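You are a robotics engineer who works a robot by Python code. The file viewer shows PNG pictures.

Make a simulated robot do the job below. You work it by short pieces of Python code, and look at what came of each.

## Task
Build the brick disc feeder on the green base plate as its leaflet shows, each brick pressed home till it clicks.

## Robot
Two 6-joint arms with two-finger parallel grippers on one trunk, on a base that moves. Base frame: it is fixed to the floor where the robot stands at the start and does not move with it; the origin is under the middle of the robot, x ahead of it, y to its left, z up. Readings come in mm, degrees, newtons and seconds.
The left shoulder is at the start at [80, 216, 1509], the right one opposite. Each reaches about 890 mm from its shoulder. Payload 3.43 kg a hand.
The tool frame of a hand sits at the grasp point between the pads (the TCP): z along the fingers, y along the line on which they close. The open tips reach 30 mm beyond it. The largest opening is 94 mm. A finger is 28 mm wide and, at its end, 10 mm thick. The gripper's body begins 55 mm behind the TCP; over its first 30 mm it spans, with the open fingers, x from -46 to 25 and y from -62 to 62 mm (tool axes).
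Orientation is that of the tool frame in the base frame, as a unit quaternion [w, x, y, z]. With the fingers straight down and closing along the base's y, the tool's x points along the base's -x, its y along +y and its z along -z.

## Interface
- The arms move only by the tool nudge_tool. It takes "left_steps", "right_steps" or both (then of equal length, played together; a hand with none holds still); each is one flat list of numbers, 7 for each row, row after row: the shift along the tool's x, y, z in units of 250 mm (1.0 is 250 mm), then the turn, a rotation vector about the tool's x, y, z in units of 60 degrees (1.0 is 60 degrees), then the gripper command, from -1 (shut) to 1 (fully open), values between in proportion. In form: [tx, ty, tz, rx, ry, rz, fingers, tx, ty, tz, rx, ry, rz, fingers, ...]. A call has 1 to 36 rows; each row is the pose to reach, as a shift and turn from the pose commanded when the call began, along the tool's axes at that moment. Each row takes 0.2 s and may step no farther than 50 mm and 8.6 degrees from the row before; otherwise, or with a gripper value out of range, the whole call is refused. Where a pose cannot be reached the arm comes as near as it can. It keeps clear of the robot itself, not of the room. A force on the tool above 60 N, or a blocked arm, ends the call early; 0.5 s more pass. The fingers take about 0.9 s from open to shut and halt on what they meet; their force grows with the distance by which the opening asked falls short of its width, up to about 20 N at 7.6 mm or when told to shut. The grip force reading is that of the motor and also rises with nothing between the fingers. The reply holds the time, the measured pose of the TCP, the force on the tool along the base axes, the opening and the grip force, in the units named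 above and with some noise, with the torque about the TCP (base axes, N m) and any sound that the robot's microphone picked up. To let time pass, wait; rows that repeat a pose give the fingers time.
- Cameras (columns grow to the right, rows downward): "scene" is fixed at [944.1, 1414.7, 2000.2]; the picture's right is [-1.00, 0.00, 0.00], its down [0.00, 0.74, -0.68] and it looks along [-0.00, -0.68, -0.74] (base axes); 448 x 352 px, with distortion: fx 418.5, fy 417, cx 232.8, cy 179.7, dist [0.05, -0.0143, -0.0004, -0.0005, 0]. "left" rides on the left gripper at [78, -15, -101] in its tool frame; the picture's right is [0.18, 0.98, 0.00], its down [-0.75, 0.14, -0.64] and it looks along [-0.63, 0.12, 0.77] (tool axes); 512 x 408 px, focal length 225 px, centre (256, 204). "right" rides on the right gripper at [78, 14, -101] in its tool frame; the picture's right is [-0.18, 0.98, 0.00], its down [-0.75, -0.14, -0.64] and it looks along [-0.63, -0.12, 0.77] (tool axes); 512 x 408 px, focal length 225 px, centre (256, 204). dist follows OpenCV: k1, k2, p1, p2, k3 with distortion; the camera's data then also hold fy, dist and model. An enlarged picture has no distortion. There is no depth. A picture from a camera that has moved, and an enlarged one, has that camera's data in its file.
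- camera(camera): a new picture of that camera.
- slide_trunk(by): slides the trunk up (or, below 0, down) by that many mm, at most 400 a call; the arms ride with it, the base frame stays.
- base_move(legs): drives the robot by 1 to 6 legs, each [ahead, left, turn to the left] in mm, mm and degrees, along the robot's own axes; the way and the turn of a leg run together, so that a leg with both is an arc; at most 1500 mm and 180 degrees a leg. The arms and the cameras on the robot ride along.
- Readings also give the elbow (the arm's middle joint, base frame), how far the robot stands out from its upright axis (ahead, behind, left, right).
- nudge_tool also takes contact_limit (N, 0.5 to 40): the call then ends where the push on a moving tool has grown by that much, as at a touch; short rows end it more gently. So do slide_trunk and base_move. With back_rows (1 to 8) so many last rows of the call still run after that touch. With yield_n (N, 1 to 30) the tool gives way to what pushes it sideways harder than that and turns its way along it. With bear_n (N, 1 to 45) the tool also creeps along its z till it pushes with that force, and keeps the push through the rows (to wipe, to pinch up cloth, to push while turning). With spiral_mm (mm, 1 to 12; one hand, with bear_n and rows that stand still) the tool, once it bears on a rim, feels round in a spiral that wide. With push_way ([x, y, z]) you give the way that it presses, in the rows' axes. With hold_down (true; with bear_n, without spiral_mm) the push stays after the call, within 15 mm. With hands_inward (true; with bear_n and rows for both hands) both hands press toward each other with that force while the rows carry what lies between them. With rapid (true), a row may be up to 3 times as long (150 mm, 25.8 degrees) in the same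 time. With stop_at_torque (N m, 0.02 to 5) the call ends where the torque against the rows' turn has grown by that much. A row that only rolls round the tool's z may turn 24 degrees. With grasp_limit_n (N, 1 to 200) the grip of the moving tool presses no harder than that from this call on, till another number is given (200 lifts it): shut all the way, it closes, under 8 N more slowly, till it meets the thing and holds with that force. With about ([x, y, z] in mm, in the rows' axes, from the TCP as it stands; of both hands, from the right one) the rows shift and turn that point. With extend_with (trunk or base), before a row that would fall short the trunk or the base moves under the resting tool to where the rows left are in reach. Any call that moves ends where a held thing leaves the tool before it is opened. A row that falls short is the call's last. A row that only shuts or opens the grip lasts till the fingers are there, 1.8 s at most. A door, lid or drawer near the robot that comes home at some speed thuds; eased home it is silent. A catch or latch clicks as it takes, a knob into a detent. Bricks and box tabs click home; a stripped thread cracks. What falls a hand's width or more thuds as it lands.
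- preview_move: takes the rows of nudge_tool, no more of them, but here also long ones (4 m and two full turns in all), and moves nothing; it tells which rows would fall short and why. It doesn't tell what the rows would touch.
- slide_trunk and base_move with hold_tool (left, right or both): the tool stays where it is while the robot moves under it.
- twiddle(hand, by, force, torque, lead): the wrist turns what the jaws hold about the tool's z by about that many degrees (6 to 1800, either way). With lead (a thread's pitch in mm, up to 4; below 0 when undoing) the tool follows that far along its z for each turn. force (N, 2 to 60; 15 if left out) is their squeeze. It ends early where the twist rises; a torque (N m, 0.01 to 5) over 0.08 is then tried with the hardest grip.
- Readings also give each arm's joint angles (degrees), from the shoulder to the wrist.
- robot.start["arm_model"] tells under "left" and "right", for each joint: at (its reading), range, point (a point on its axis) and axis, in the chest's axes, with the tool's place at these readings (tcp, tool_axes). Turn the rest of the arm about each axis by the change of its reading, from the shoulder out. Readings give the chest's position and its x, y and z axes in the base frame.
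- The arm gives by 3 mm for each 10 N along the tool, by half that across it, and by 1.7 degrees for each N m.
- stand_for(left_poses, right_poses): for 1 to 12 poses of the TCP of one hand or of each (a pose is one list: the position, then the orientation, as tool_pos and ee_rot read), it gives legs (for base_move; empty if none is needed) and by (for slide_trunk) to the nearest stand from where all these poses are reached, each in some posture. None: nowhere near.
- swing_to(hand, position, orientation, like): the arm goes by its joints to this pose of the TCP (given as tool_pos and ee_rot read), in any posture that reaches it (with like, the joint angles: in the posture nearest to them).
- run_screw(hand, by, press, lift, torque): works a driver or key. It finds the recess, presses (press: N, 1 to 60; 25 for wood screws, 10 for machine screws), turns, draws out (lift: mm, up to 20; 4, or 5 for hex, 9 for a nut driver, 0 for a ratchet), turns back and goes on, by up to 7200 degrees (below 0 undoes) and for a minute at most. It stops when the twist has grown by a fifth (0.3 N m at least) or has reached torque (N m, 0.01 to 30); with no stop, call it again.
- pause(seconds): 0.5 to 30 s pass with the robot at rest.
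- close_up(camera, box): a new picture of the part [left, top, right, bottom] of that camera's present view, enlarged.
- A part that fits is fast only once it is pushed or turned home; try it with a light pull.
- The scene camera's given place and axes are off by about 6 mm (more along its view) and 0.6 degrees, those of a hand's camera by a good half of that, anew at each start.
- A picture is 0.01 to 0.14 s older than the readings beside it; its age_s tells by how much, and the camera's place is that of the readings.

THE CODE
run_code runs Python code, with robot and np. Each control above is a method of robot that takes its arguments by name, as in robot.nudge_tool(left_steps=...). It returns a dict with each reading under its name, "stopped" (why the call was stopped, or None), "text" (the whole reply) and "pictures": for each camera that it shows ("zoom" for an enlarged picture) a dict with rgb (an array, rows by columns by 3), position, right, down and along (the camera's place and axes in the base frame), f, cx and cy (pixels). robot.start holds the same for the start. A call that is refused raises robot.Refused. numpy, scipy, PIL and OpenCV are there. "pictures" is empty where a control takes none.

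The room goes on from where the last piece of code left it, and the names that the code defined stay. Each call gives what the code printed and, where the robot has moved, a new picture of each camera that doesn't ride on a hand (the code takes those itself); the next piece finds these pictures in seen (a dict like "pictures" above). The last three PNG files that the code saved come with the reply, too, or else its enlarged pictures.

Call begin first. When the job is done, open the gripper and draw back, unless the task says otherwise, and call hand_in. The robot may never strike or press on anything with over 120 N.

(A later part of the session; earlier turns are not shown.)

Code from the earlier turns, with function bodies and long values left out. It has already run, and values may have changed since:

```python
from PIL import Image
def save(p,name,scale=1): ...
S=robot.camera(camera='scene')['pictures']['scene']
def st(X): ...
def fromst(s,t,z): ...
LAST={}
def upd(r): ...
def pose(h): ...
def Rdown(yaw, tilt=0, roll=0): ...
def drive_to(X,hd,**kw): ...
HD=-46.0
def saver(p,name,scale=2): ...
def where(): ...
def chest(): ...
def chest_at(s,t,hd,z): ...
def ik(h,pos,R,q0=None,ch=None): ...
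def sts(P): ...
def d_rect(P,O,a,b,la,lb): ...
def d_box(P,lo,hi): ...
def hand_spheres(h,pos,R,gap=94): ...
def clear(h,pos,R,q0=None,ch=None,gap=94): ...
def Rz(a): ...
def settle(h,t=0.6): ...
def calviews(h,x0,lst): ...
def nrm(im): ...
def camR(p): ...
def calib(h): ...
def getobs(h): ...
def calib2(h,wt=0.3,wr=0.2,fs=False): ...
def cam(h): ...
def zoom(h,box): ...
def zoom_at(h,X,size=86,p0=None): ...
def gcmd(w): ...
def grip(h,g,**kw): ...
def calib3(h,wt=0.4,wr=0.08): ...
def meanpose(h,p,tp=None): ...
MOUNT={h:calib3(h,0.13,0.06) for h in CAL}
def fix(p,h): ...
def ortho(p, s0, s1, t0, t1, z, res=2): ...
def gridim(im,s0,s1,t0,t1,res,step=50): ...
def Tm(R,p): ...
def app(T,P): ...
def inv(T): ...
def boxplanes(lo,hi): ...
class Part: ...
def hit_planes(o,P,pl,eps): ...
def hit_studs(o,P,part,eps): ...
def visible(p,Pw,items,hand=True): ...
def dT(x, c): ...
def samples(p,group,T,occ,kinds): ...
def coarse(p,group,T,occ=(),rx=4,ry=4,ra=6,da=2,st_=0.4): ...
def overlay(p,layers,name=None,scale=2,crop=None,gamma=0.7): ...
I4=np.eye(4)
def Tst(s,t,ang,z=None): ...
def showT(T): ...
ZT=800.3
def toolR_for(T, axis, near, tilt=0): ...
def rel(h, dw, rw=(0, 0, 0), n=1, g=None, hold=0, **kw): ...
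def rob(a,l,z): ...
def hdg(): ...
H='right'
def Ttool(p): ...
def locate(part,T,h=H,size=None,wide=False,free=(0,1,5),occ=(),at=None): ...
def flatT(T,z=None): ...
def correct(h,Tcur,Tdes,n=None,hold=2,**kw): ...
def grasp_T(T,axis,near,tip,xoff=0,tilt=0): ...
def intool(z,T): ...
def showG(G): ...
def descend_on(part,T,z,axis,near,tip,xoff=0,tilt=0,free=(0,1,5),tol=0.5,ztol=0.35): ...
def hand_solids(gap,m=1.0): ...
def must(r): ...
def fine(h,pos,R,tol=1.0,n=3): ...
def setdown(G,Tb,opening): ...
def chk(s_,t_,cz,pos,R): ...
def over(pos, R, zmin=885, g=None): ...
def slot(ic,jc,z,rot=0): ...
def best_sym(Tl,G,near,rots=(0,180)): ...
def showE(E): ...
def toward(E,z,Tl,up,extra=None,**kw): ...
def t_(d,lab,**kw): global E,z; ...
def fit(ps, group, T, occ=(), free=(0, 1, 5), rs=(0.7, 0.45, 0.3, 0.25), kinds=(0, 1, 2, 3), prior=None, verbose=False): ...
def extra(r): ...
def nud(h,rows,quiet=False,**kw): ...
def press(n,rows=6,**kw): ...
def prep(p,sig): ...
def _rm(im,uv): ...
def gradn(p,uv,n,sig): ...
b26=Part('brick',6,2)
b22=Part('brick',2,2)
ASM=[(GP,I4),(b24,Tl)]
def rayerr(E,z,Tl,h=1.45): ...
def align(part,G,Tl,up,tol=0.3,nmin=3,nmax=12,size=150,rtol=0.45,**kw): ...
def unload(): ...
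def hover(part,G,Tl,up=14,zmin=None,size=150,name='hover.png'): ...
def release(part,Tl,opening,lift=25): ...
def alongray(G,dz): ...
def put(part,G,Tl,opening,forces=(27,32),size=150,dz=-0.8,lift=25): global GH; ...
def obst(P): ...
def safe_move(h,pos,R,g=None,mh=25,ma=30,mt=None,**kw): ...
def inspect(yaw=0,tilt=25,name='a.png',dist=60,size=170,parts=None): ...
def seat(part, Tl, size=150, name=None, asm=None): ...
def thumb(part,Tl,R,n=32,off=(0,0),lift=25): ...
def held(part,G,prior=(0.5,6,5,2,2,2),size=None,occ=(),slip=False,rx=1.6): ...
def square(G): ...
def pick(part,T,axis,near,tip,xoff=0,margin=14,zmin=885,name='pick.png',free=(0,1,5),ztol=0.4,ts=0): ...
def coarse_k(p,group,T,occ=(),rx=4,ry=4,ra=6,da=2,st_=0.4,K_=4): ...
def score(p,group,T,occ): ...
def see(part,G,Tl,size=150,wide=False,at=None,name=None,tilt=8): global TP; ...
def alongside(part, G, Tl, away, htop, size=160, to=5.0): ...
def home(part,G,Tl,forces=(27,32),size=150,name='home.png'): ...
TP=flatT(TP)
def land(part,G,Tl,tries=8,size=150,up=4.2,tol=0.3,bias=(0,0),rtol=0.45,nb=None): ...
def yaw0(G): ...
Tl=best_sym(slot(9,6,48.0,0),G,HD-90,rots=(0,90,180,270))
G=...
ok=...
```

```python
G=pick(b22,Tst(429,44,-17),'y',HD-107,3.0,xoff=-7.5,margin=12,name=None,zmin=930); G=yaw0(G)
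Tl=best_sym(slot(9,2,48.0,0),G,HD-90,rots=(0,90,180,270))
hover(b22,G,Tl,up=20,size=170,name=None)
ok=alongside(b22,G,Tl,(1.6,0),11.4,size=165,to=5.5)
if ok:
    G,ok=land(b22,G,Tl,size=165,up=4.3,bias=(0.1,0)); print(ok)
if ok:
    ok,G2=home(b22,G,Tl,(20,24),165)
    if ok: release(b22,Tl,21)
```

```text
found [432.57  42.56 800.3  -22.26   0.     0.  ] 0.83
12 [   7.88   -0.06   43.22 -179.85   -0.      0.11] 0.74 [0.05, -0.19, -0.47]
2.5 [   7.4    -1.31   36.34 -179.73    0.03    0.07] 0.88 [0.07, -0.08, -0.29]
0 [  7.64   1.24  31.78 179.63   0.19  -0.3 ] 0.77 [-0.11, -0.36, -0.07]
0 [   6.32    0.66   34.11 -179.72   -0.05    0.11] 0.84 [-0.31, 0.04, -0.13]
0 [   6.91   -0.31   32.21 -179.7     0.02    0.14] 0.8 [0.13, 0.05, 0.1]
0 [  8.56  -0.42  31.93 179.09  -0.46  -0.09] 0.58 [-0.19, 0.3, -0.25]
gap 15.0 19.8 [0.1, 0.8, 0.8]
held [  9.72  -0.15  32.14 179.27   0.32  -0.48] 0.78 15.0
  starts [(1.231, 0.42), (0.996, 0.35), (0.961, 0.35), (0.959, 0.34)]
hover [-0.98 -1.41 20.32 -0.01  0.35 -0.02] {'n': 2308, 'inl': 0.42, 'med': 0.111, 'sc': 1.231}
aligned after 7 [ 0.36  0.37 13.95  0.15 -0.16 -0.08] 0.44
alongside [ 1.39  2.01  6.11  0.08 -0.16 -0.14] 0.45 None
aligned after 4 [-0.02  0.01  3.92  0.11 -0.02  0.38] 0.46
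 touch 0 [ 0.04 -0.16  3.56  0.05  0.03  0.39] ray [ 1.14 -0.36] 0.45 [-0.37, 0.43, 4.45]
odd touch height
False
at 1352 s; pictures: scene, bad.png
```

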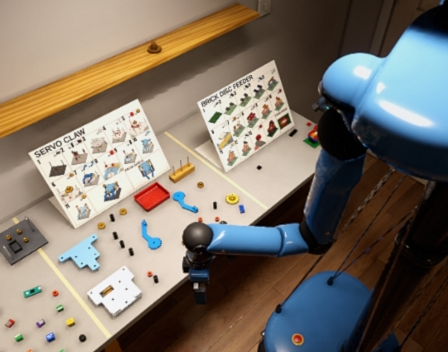

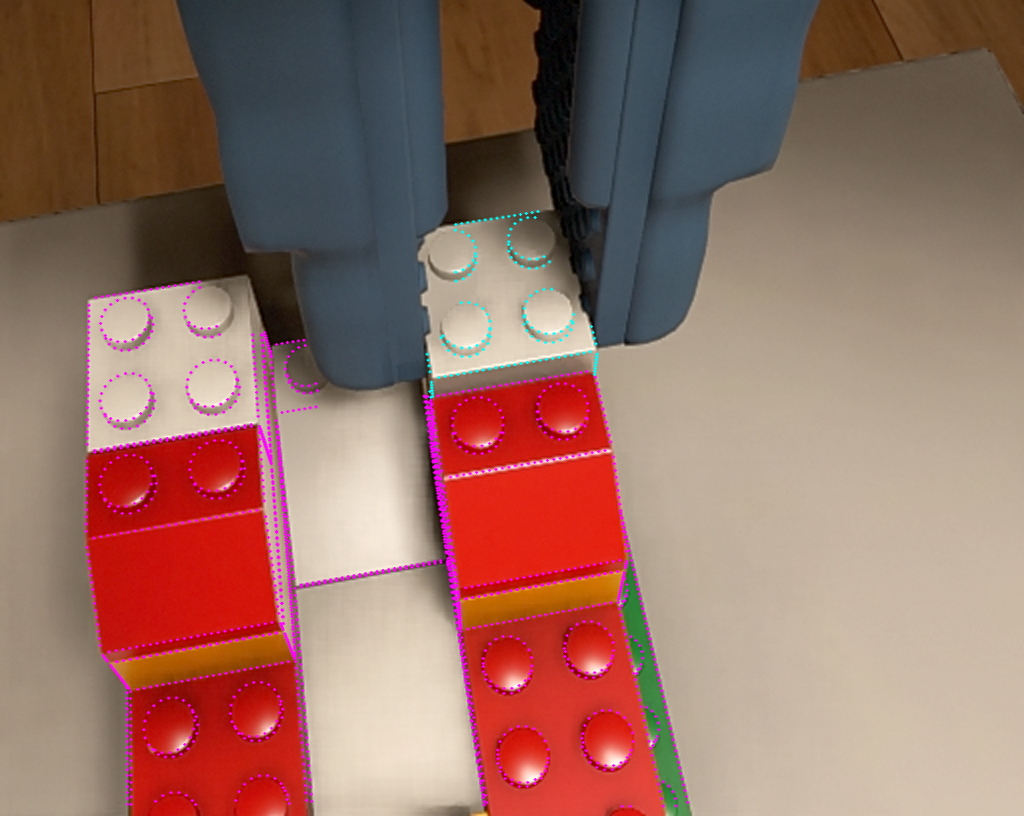

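```python
occ=[(a,TP@b) for a,b in ASM]
for dz in(0,1.8):
    G2,z,info=held(b22,alongray(G,dz),prior=(0.01,1,0.01,3,3,2),occ=occ); print(showG(G2),info)
overlay(z,[([(b22,Ttool(z)@G2)],(0,255,0))],'a.png',scale=1.5)
```

```text
[  9.    -0.3   33.53 179.61   0.1   -0.37] {'n': 162, 'inl': 0.83, 'med': 0.041}
[  8.98  -0.31  33.56 179.62   0.1   -0.38] {'n': 162, 'inl': 0.85, 'med': 0.041}
at 1352 s; pictures: a.png
```

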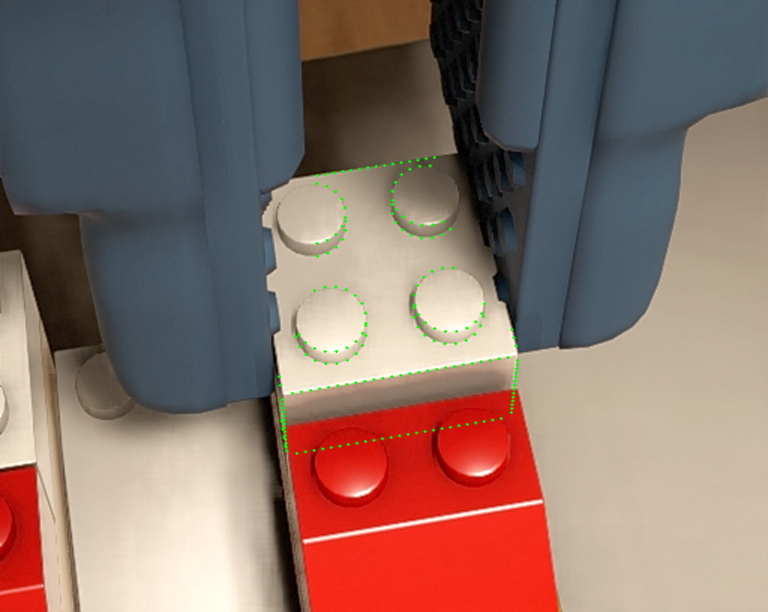

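```python
G=yaw0(alongray(G2,0.2))
G,ok=land(b22,G,Tl,size=165,up=4.3,bias=(0.1,0)); print(ok)
if ok:
    ok,G2=home(b22,G,Tl,(20,24),165)
    if ok: release(b22,Tl,21)
```

```text
aligned after 8 [-0.01  0.09  4.36  0.11  0.23  0.01] 0.5
 touch 0 [ 0.06  0.21  1.93  0.08  0.27 -0.07] ray [0.33 0.16] 0.5 [-0.19, -0.31, 2.86]
aligned after 0 [-0.07  0.19  3.9   0.09  0.2  -0.04] 0.51
 touch 1 [-0.24 -0.11  1.45  0.12  0.19 -0.18] ray [-0.21 -0.11] 0.5 [-0.76, 0.08, 3.06]
aligned after 5 [ 0.07 -0.02  4.22  0.12  0.25  0.06] 0.5
 touch 2 [-0.56 -0.66  2.09  0.05 -0.07  0.03] ray [-0.2  -0.73] 0.47 [-0.23, 0.42, 3.38]
aligned after 9 [ 0.17 -0.04  4.91 -0.31  0.17  0.12] 0.48
 touch 3 [ 0.23  0.18  1.83 -0.3   0.24  0.1 ] ray [0.45 0.14] 0.51 [-0.14, -0.14, 3.01]
aligned after 5 [ 0.1  -0.23  4.37 -0.   -0.16  0.08] 0.48
 touch 4 [-0.27 -0.12  1.42  0.07 -0.13 -0.07] ray [-0.25 -0.12] 0.51 [-0.23, -0.27, 3.08]
aligned after 5 [ 0.11 -0.    4.36  0.05 -0.17  0.02] 0.49
 touch 5 [ 0.17  0.14  2.23  0.03 -0.14  0.04] ray [0.59 0.06] 0.51 [-0.53, 0.24, 2.53]
aligned after 4 [-0.06 -0.27  3.72  0.04 -0.15 -0.  ] 0.5
 touch 6 [-0.25 -0.12  1.37  0.04 -0.19 -0.16] ray [-0.26 -0.12] 0.51 [-0.21, -0.35, 2.98]
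aligned after 5 [ 0.17 -0.    4.19 -0.1  -0.33  0.07] 0.48
 touch 7 [ 0.17 -0.1   2.25 -0.12 -0.34  0.07] ray [ 0.61 -0.18] 0.49 [-0.16, 0.24, 2.94]
False
at 1416 s; pictures: scene, 2934_zoom.png, 2937_zoom.png, 2941_zoom.png
```

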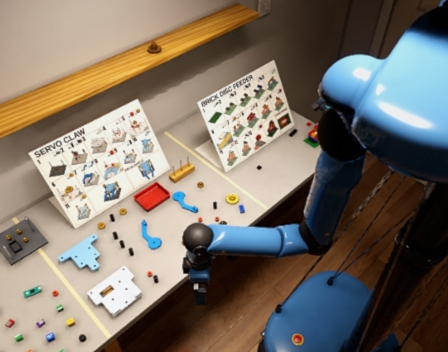

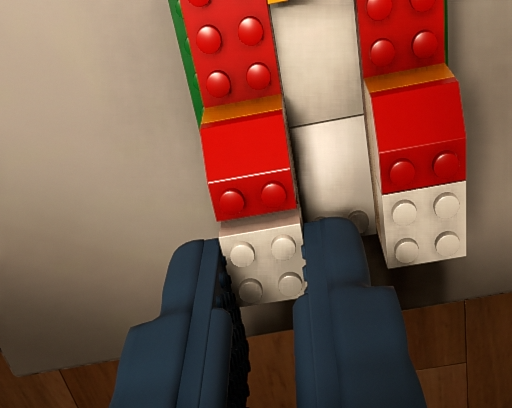

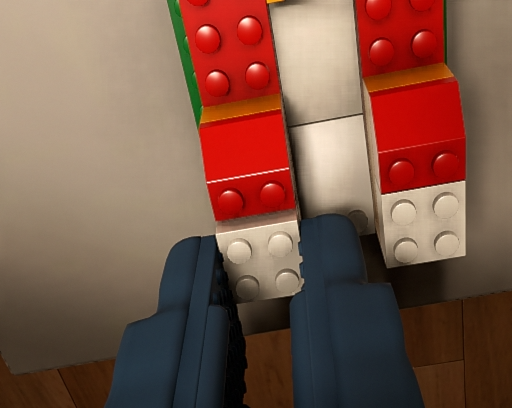

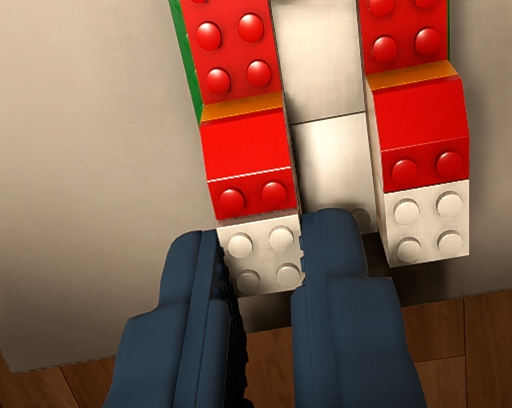

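```python
G=G@Tm(np.eye(3),[0.25,0.12,0])
G,ok=land(b22,G,Tl,size=165,up=4.3,bias=(0.05,0)); print(ok)
if ok:
    ok,G2=home(b22,G,Tl,(20,24),165)
    if ok: release(b22,Tl,21)
```

```text
aligned after 4 [-0.    0.22  4.37 -0.08 -0.2  -0.26] 0.48
 touch 0 [ 0.02  0.01  1.39 -0.06 -0.16 -0.15] ray [0.03 0.01] 0.49 [0.04, -0.14, 3.2]
True
>> ['heard: click']
press 20 [-2.3, 2.2, 19.0] [-1.88, 1.76, 17.04] z 885.2
  G [   8.56   -0.29   33.97 -179.98    0.02   -0.06] E [ 0.08  0.01 -0.35  0.24 -0.2  -0.07] ray0 [-0.09  0.04]
unload [-0.01  0.31  2.82]
at 1433 s; pictures: scene, home.png
```

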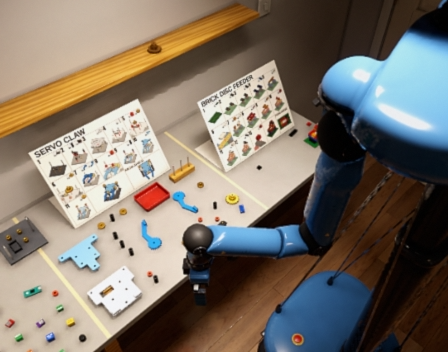

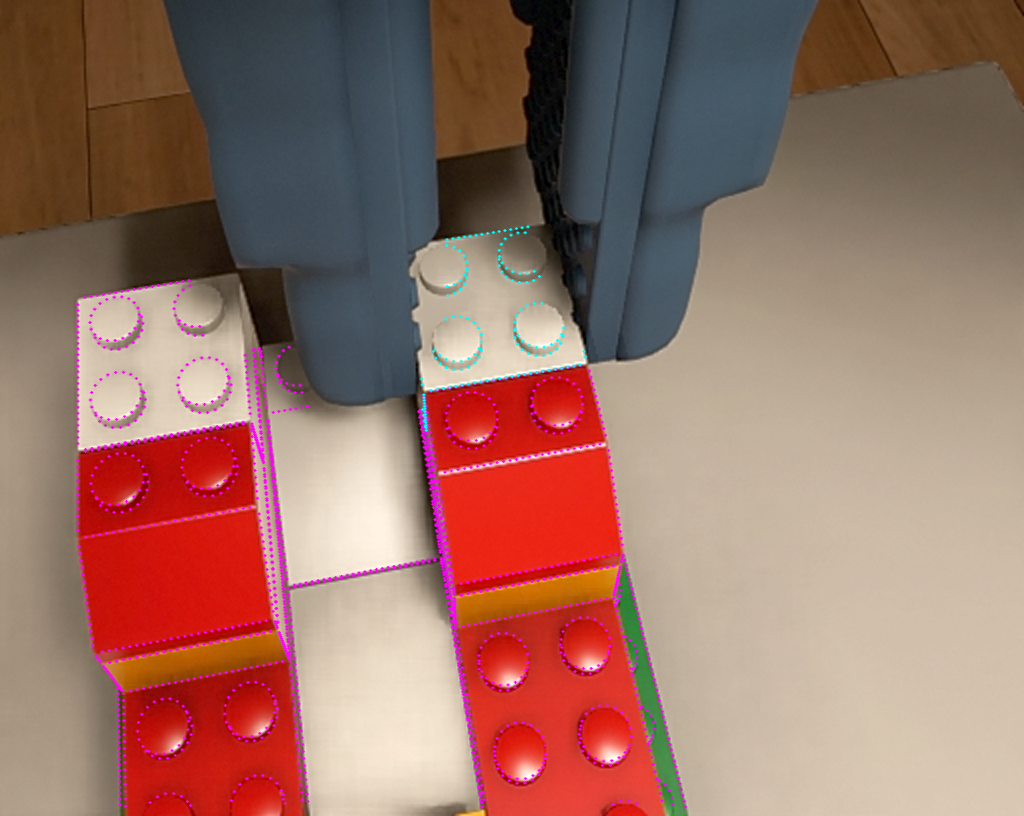

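```python
D=grasp_T(Tst(108,204,7),'x',HD,3.5,5); print(clear(H,D[:3,3],D[:3,:3],gap=60)['hand'])
G=pick(b26,Tst(108,204,7),'x',HD,3.8,xoff=5,margin=12,free=(0,1,2,5),name='pick.png',zmin=930)
Tl=best_sym(slot(9,4,57.6,90),G,HD-90)
G=alongray(G,-0.5)
hover(b26,G,Tl,up=14,size=180,name='hover.png')
```

```text
{'leaf': 14, 'strut': 84, 'leaf2': 494, 'pins': 364, 'shelf': 251, 'wall': 360, 'table': 4}
found [109.21 203.87 800.3    7.67   0.     0.  ] 0.73
12 [-6.01 -0.96 46.92 90.31  0.05 -0.23] 0.79 [-0.29, -0.18, -0.28]
2.5 [-4.19 -0.08 36.58 89.79  0.31  0.18] 0.77 [-0.06, -0.01, -0.54]
0 [-5.3  -0.11 32.78 90.32 -0.39  0.04] 0.8 [0.04, -0.25, -0.28]
0 [-5.08 -0.1  34.29 89.85  0.04 -0.22] 0.79 [-0.04, 0.02, -0.28]
0 [-3.86 -0.74 34.84 89.73  0.26  0.22] 0.76 [0.14, -0.11, -0.1]
0 [-4.46 -0.55 33.03 90.27 -0.44  0.17] 0.79 [-0.09, 0.02, 0.09]
gap 47.0 20.9 [-1.2, 1.5, 0.8]
held [-4.33 -0.33 32.84 90.37 -0.31  0.1 ] 0.79 47.0
  starts [(1.242, 0.4), (0.977, 0.3), (0.952, 0.33), (0.934, 0.29)]
hover [-1.08  0.75 14.29  0.45 -0.06 -0.02] {'n': 2232, 'inl': 0.4, 'med': 0.115, 'sc': 1.242}
at 1453 s; pictures: scene, pick.png, hover.png
```

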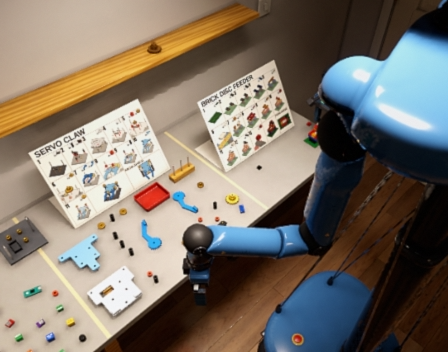

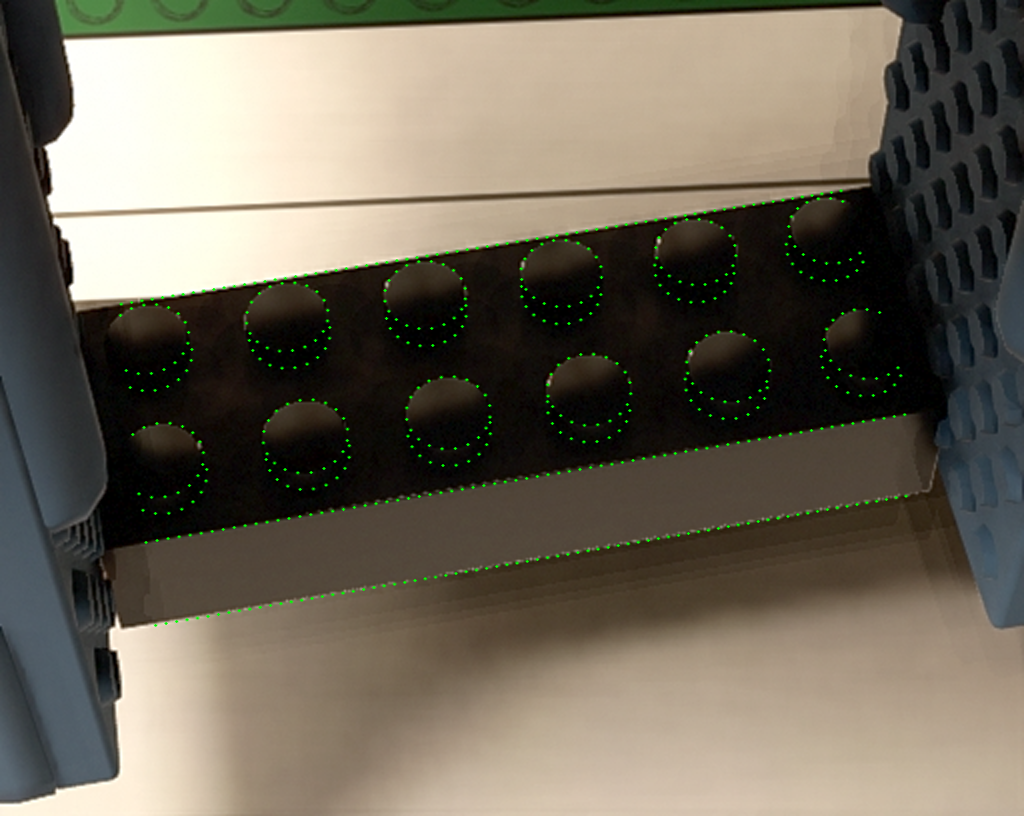

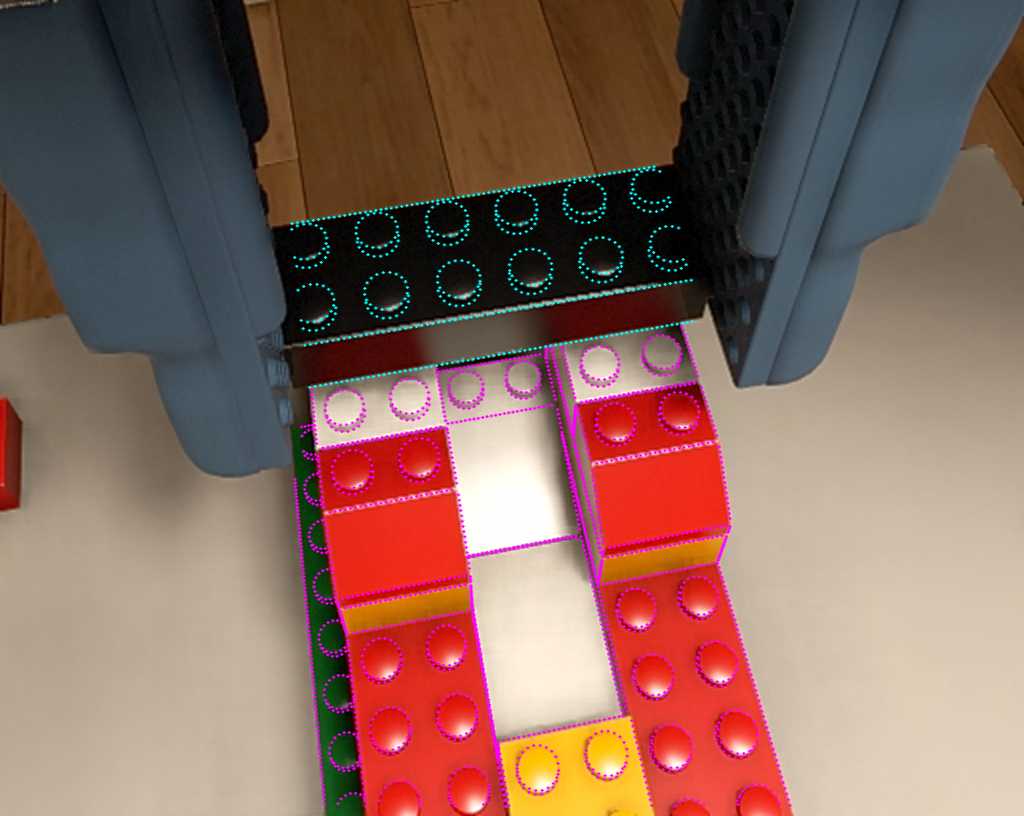

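```python
def land(part,G,Tl,tries=8,size=150,up=4.2,tol=0.3,bias=(0,0),rtol=0.45,nb=None):
    Tb=Tm(np.eye(3),[bias[0],bias[1],0])@Tl; cal=False
    for k in range(tries):
        E,z=align(part,G,Tb,up,tol=tol,nmin=0,nmax=20,size=size,rtol=rtol)
        upd(robot.slide_trunk(by=-float(np.clip(E[2,3]-1.2,1,3.4)))); f=settle(H,0.5)[H+'_mean force']
        for j in range(6):
            if f[2]>1.5: break
            upd(robot.slide_trunk(by=-0.8)); f=settle(H,0.5)[H+'_mean force']
        E,z,info=see(part,G,Tl,size); e=rayerr(E,z,Tl,1.38); print(' touch',k,showE(E),'ray',e.round(2),info['inl'],f)
        if (np.linalg.norm(e)<0.22 and E[2,3]<2.4) or (cal and E[2,3]<1.52 and np.linalg.norm(e)<0.4): return alongray(G,E[2,3]-1.38),True
        if nb is not None and abs(E[2,3]-nb)<0.6: print('  on the neighbour'); hz=nb
        elif -1.5<E[2,3]-1.8<1.9: G=alongray(G,E[2,3]-1.8); hz=1.8; cal=True
        else: print('odd touch height'); see(part,G,Tl,size,name='bad.png'); upd(robot.slide_trunk(by=3)); return G,False
        upd(robot.slide_trunk(by=float(np.clip(up-hz+0.3*max(0,f[2]),1,3.4)))); settle(H,0.5)
    return G,False
G,ok=land(b26,G,Tl,size=175,up=4.4,rtol=0.35); print(ok)
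if ok:
    ok,G2=home(b26,G,Tl,(31,),175)
    if ok: release(b26,Tl,56)
```

```text
aligned after 9 [ 0.06 -0.12  4.62 -0.24 -0.27 -0.  ] 0.4
 touch 0 [-0.18 -0.2   1.67 -0.22 -0.18  0.09] ray [-0.15 -0.03] 0.4 [-0.1, 0.06, 2.67]
True
press 31 [-2.9, 3.4, 31.5] [-2.06, 3.21, 25.85] z 892.8
  G [-4.27 -0.35 32.32 90.22 -0.12  0.33] E [-0.1   0.24  0.15  0.61  0.14 -0.12] ray0 [-0.09  0.33]
at 1466 s; pictures: scene, home.png
```

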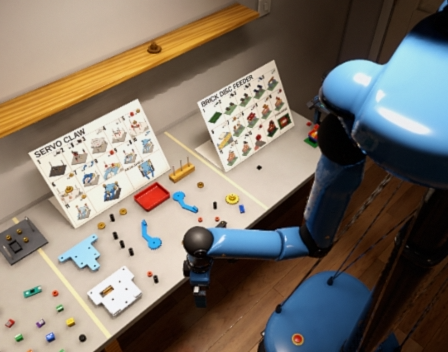

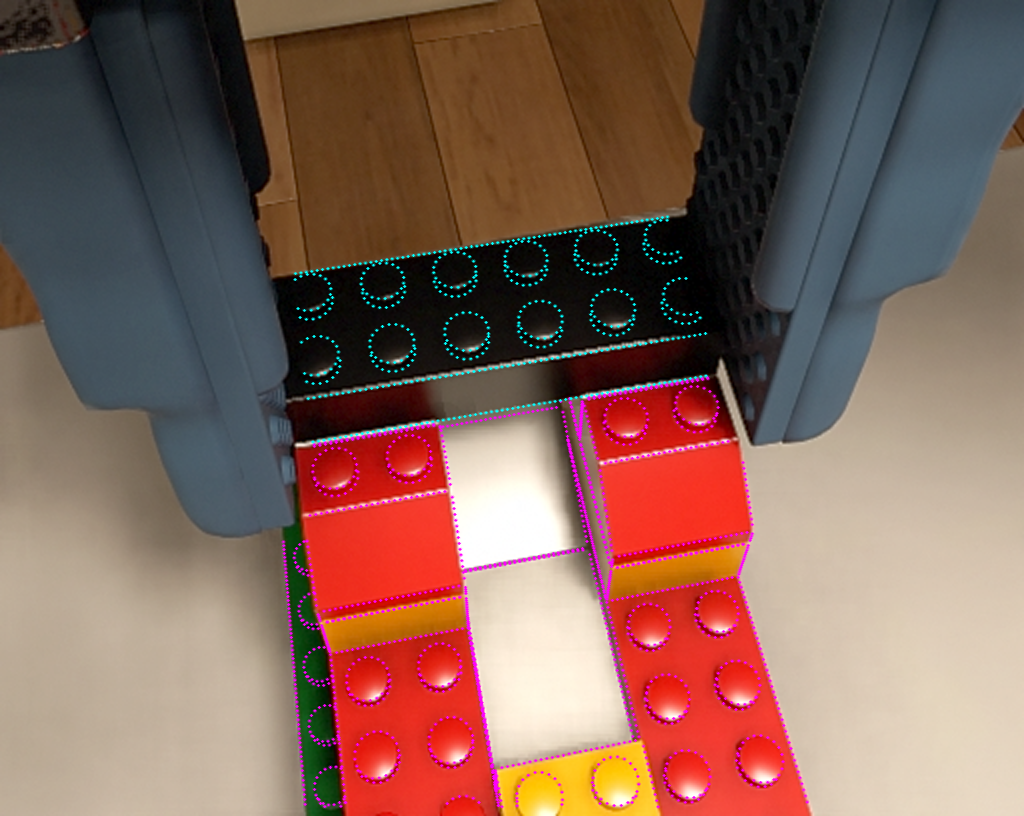

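```python
r=settle(H,0.5); print(extra(r)); print(unload()); grip(H,gcmd(56)); rel(H,[0,0,24],n=6,hold=2)
e,z=seat(b26,Tl,175)
R,a=toolR_for(TP@Tl,'y',HD)
ok=thumb(b26,Tl,R,33); print(ok,unload()); rel(H,[0,0,25],n=5); grip(H,gcmd(50)); settle(H)
e,z=seat(b26,Tl,175,'a.png')
```

```text
[]
[-0.17  0.16  2.97]
seat z,rx,ry [0.26 0.81 0.33] {'n': 684, 'inl': 0.54, 'med': 0.079} 0.4
touch at [ 1.3  0.5 -0.4]
>> ['heard: click']
press 33 [-1.5, 5.1, 32.0] [-0.71, 3.49, 25.88] z 902.6
True [0.24 0.45 0.59]
seat z,rx,ry [-0.03  0.16 -0.11] {'n': 722, 'inl': 0.47, 'med': 0.094} 0.51
at 1496 s; pictures: scene, a.png
```

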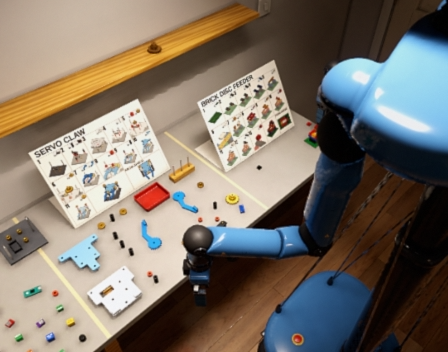

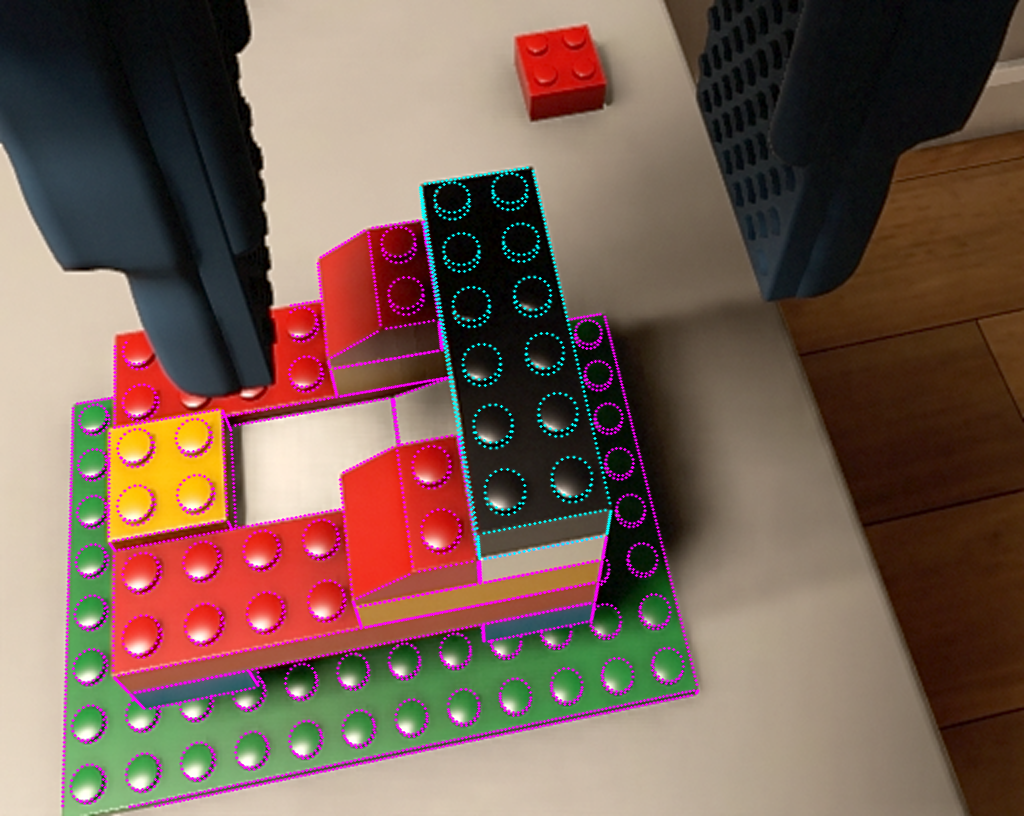

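```python
ASM.append((b26,Tl))
G=pick(b22,Tst(12.7,194.4,0),'x',HD,3.5,margin=12,name=None,zmin=940)
G2,z,info=held(b22,G,prior=(0.01,1,0.3,3,3,2)); print(showG(G2),info); G=yaw0(G2)
Tl=best_sym(slot(9,4,67.2,0),G,HD,rots=(0,90,180,270))
hover(b22,G,Tl,up=14,size=180,name='hover.png')
G,ok=land(b22,G,Tl,size=175,up=4.6); print(ok)
if ok:
    ok,G2=home(b22,G,Tl,(20,24),175)
    if ok: release(b22,Tl,26,lift=30)
```

```text
found [ 14.15 193.86 800.3    0.07   0.     0.  ] 0.8
12 [-2.03  0.4  46.66 89.93 -0.24 -0.12] 0.74 [-0.03, -0.14, 0.09]
2.5 [-0.67  0.54 35.86 90.08 -0.25 -0.12] 0.73 [-0.14, 0.06, -0.1]
0 [ 0.26 -0.14 33.51 89.74 -0.02  0.26] 0.78 [-0.07, 0.1, 0.1]
gap 14.9 20.3 [-0.1, -0.4, 0.7]
held [ 0.53 -0.3  33.63 89.16 -0.03  0.14] 0.84 14.9
[ 0.23 -0.38 34.19 88.9  -0.07  0.15] {'n': 123, 'inl': 0.78, 'med': 0.033}
  starts [(1.226, 0.51), (0.849, 0.31), (0.845, 0.33), (0.809, 0.2)]
hover [ 0.21 -1.16 14.13  0.09  0.11  0.12] {'n': 3641, 'inl': 0.51, 'med': 0.093, 'sc': 1.226}
aligned after 3 [-0.06 -0.09  4.99  0.09  0.12  0.11] 0.52
 touch 0 [-0.08  0.11  0.73  0.15  0.05  0.1 ] ray [-0.14 -0.26] 0.54 [-0.42, 0.28, 2.98]
aligned after 20 [-0.18 -0.2   4.4  -0.14  0.26 -0.05] 0.54
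 touch 1 [ 0.15  0.08  1.36 -0.12  0.22 -0.16] ray [0.15 0.07] 0.54 [-0.37, 0.06, 2.96]
True
>> ['heard: click']
press 20 [-2.0, 0.8, 19.4] [-1.42, 1.83, 16.67] z 902.2
  G [ 0.85 -0.23 33.   89.67 -0.14  0.19] E [ 0.08  0.05  0.14  0.29 -0.12 -0.18] ray0 [0.1  0.13]
unload [-0.74  0.13  2.56]
at 1544 s; pictures: scene, hover.png, home.png
```

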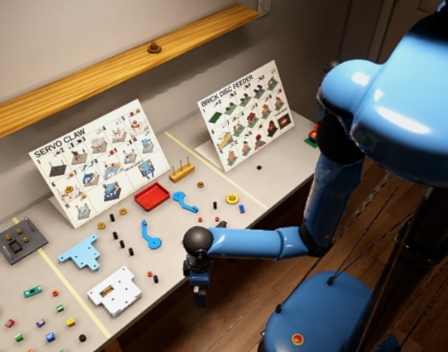

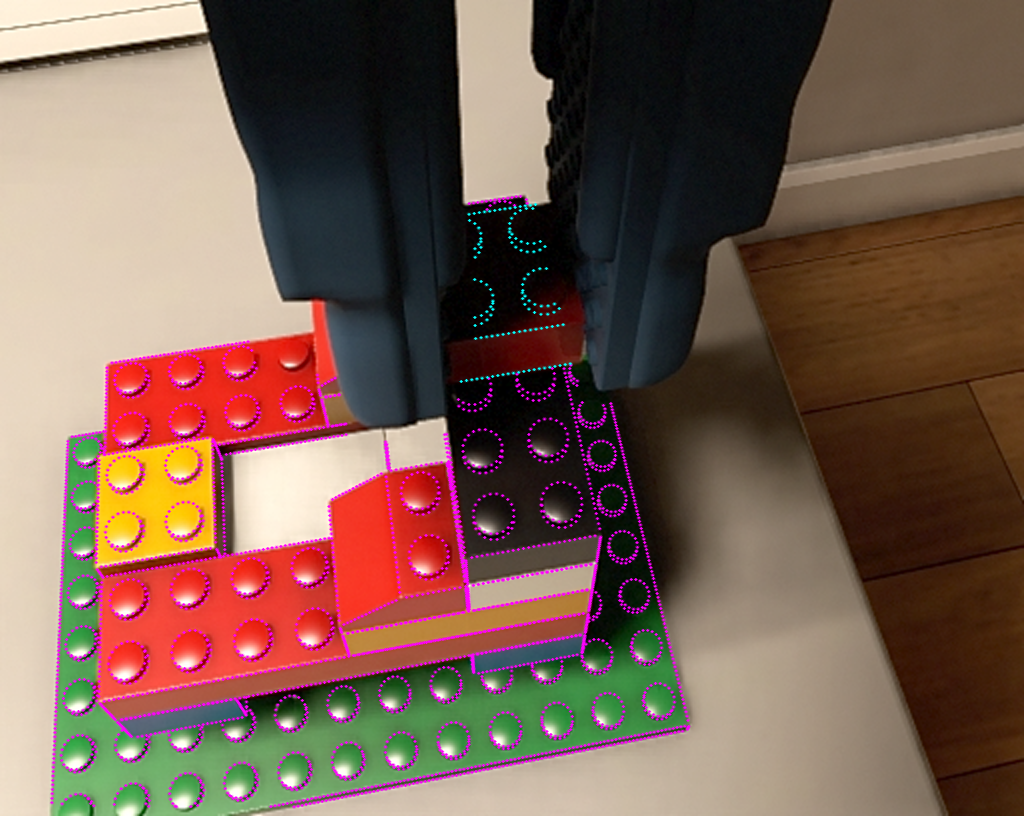

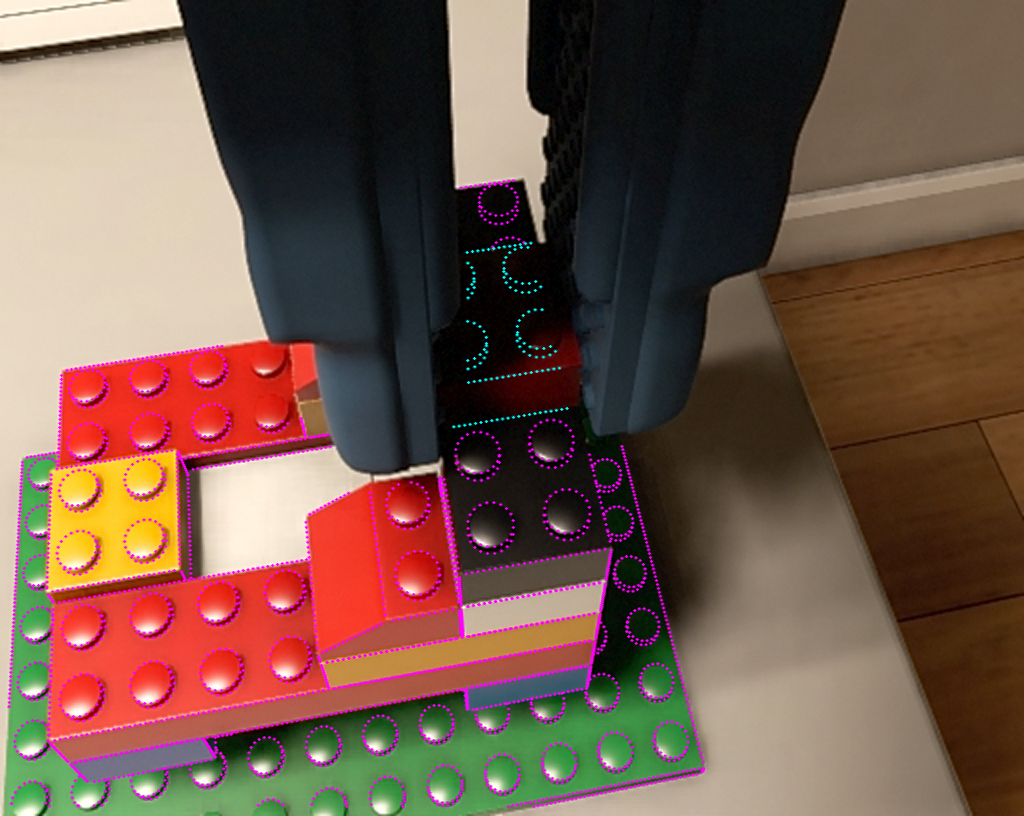

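```python
print(len(ASM))
def view(yaw,tilt,name,dist=230,size=150,zmin=945):
    c=TP[:3,3].copy(); c[2]=ZT+38
    R=Rdown(HD+yaw,tilt); d=R@np.array([-0.36,-0.08,0.93]); d/=np.linalg.norm(d)
    tcp=c-d*dist-R@MOUNT[H][1]
    P,rad=hand_spheres(H,tcp,R); dd=(d_box(app(inv(TP),P),[-48,-32,0],[48,32,83])-rad).min(); print('clear of build',round(dd),st(tcp)); assert dd>20
    over(tcp,R,zmin=zmin,g=1)
    E,z,info=see(None,None,I4,size,at=c-pose(H)[1]@[6,0,0],wide=True); print('build',showT(z['TP']),info)
    T=z['TP']; out=[]
    for k in range(1,len(ASM)):
        a,b=ASM[k]; occ=[(x,T@y) for j,(x,y) in enumerate(ASM) if j!=k]
        try:
            T2,i2=fit(z,[(a,I4)],T@b,occ,free=(2,),rs=(0.8,0.5,0.3,0.25))
            if i2['n']>60: out.append((k,float(showE(inv(T@b)@T2)[2])))
        except Exception as e: pass
    print(out); saver(z,name); return z
must(safe_move(H,pose(H)[0]*[1,1,0]+[0,0,950],pose(H)[1],mh=15))
z1=view(-35,32,'a.png',dist=250)
z2=view(0,52,'b.png',dist=260)
```

```text
21
clear of build 52 [121.15  44.38 942.1 ]
  starts [(1.087, 0.47), (1.087, 0.47), (1.088, 0.47), (0.868, 0.24)]
build [ 66.67 107.7  800.96  -1.35  -0.01  -0.07] {'n': 5594, 'inl': 0.47, 'med': 0.103, 'sc': 1.088}
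[(1, 0.26), (3, -0.03), (5, 0.01), (6, -0.04), (9, -0.1), (11, -0.12), (12, -0.01), (13, 0.08), (14, 0.05), (15, 0.03), (16, 0.1), (18, 0.11), (19, 0.07), (20, 0.03)]
clear of build 64 [ 74.56 -17.03 909.72]
>> ["right hand out of reach, approached as far as the arm can: row 3 (row 3: the arm would meet the robot's body; short by 5.0 mm and 3.0 degrees)"]
short by 43.0 ["right hand out of reach, approached as far as the arm can: row 3 (row 3: the arm would meet the robot's body; short by 5.0 mm and 3.0 degrees)"]
>> ["right hand out of reach, approached as far as the arm can: row 1 (row 1: the arm would meet the robot's body; short by 13.0 mm and 5.0 degrees)"]
short by 55.0 ["right hand out of reach, approached as far as the arm can: row 1 (row 1: the arm would meet the robot's body; short by 13.0 mm and 5.0 degrees)"]
  starts [(1.109, 0.46), (1.109, 0.46), (1.109, 0.46), (1.109, 0.46)]
build [ 66.59 108.32 800.26  -1.43  -0.04  -0.09] {'n': 5798, 'inl': 0.46, 'med': 0.104, 'sc': 1.109}
[(1, 0.18), (2, 0.13), (3, 0.09), (4, 0.24), (5, 0.01), (6, 0.09), (9, -0.01), (11, -0.1), (12, 0.01), (13, 0.41), (14, 0.06), (15, -0.06), (16, 0.11), (18, 0.15), (19, 0.06), (20, 0.02)]
at 1551 s; pictures: scene, a.png, b.png
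```

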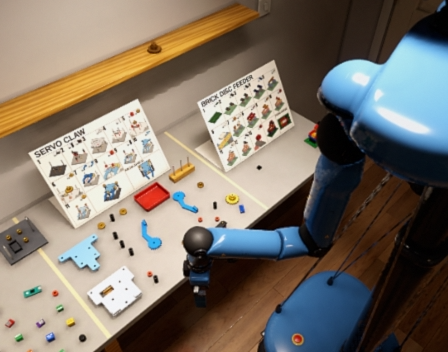

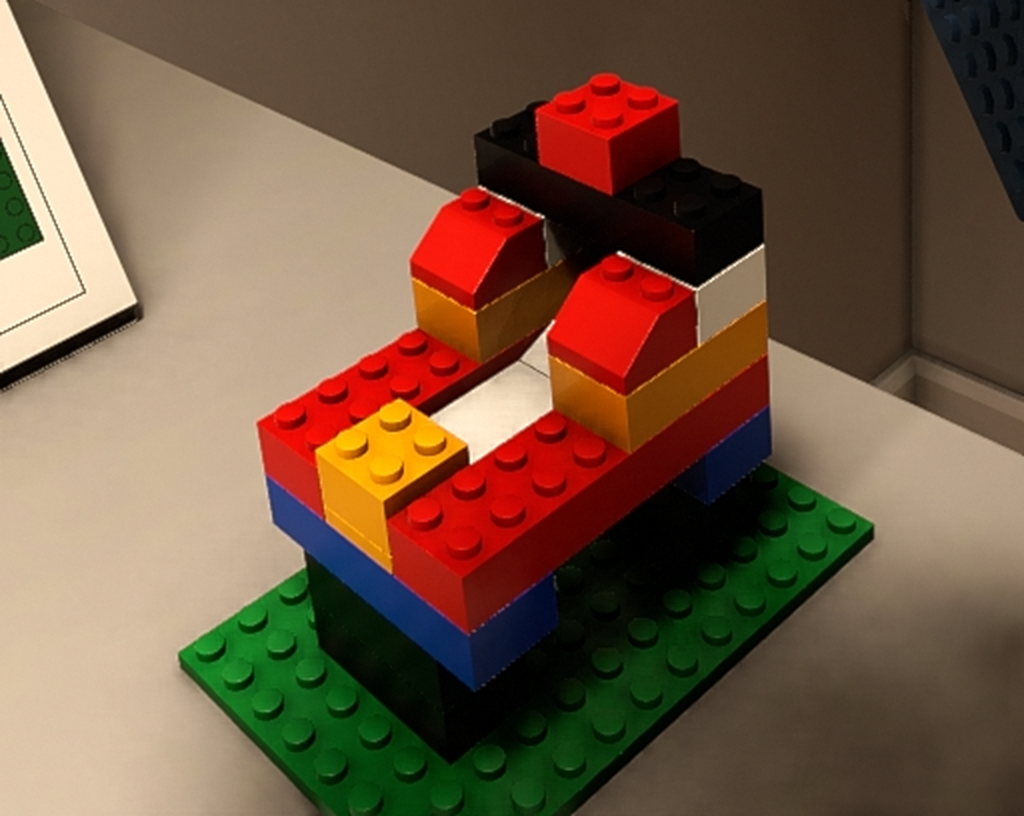

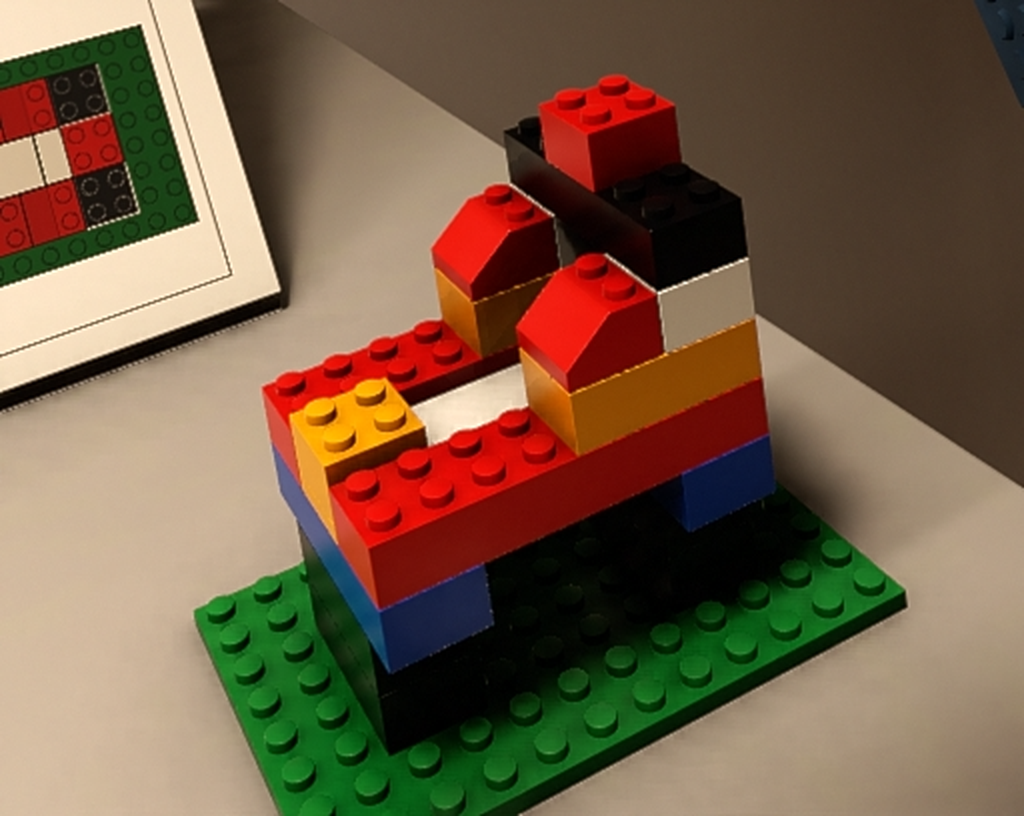

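```python
must(safe_move(H,fromst(90,60,960),Rdown(HD-10,15),mh=15))
z3=view(110,25,'a.png',dist=250,zmin=955)
must(safe_move(H,fromst(66,110,960),Rdown(HD+50,0),mh=15))
must(safe_move(H,fromst(72,170,950),Rdown(HD,0),mh=15)); settle(H)
z=zoom_at(H,app(TP,[0,0,40]),130); saver(z,'b.png',1.5)
```

```text
clear of build 50 [ -3.05 126.09 951.66]
  starts [(1.134, 0.45), (1.096, 0.35), (1.134, 0.44), (0.901, 0.27)]
build [ 67.08 109.26 799.87  -1.44  -0.14  -0.09] {'n': 4329, 'inl': 0.45, 'med': 0.105, 'sc': 1.134}
[(2, 0.01), (4, -0.17), (5, 0.83), (6, -0.1), (9, -0.04), (10, 0.13), (11, -0.04), (12, -0.06), (13, 0.1), (14, 0.08), (15, 0.21), (17, 0.11), (18, 0.12), (19, 0.01), (20, -0.0)]
at 1562 s; pictures: scene, a.png, b.png
```

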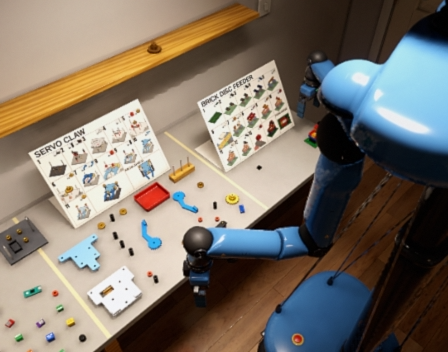

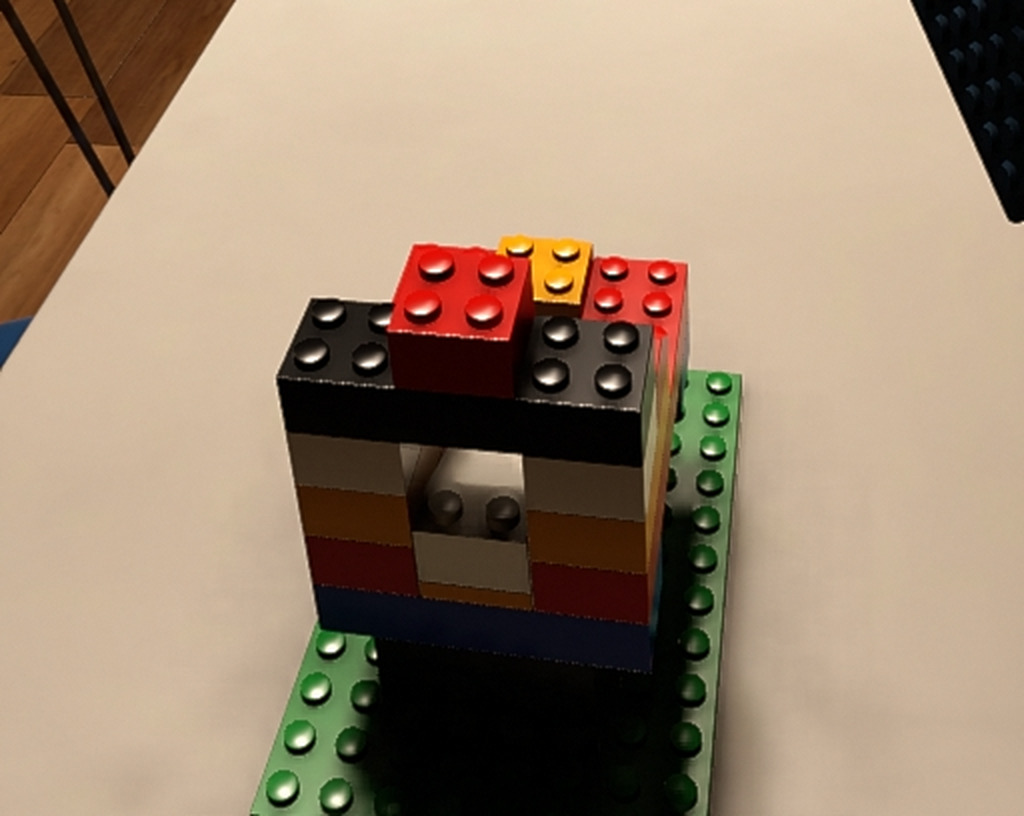

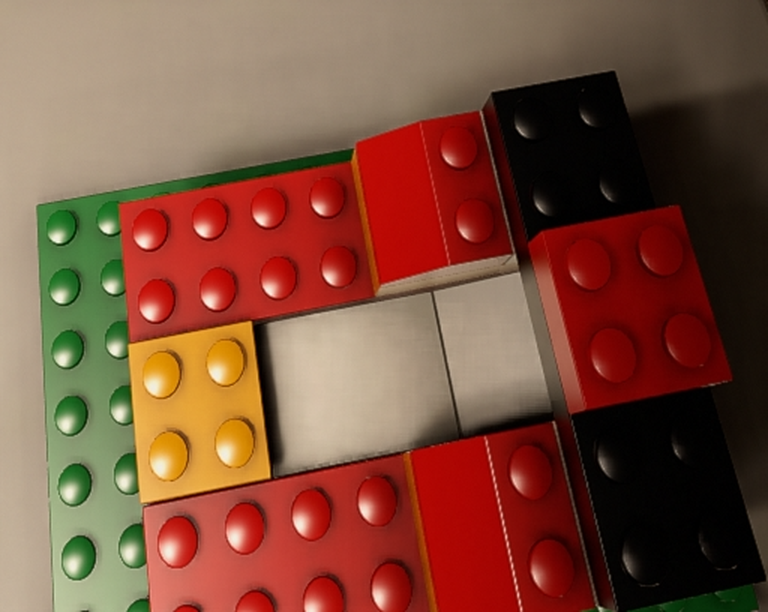

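```python
must(safe_move(H,fromst(200,60,965),Rdown(HD,0),g=1,mh=15))
must(safe_move(H,rob(370,-230,965),Rdown(hdg(),0),mh=15))
drive_to(fromst(150,-720,0),None); where(); print(LAST['left_finger_gap'],LAST['right_finger_gap'],extra(settle(H,2)))
S2=cam('scene')
a=np.hstack([S['rgb'],S2['rgb']]); Image.fromarray(a).resize((1792,704),Image.LANCZOS).save('a.png')
z=zoom('scene',[185,100,345,225]); save(z,'b.png',2)
```

```text
>> ['right hand out of reach, approached as far as the arm can: row 1 (row 1: joint 5 at its end (1 is at the shoulder); short by 13.0 mm and 0.0 degrees)']
short by 48.1 ['right hand out of reach, approached as far as the arm can: row 1 (row 1: joint 5 at its end (1 is at the shoulder); short by 13.0 mm and 0.0 degrees)']
base [ 144.41 -725.98    0.  ] -46.2 L [ 624.17 -474.9   935.9 ] R [ -93.14 -308.21  965.3 ] chest z 1429.1
94.2 93.9 []
at 1570 s; pictures: scene, a.png, b.png
```

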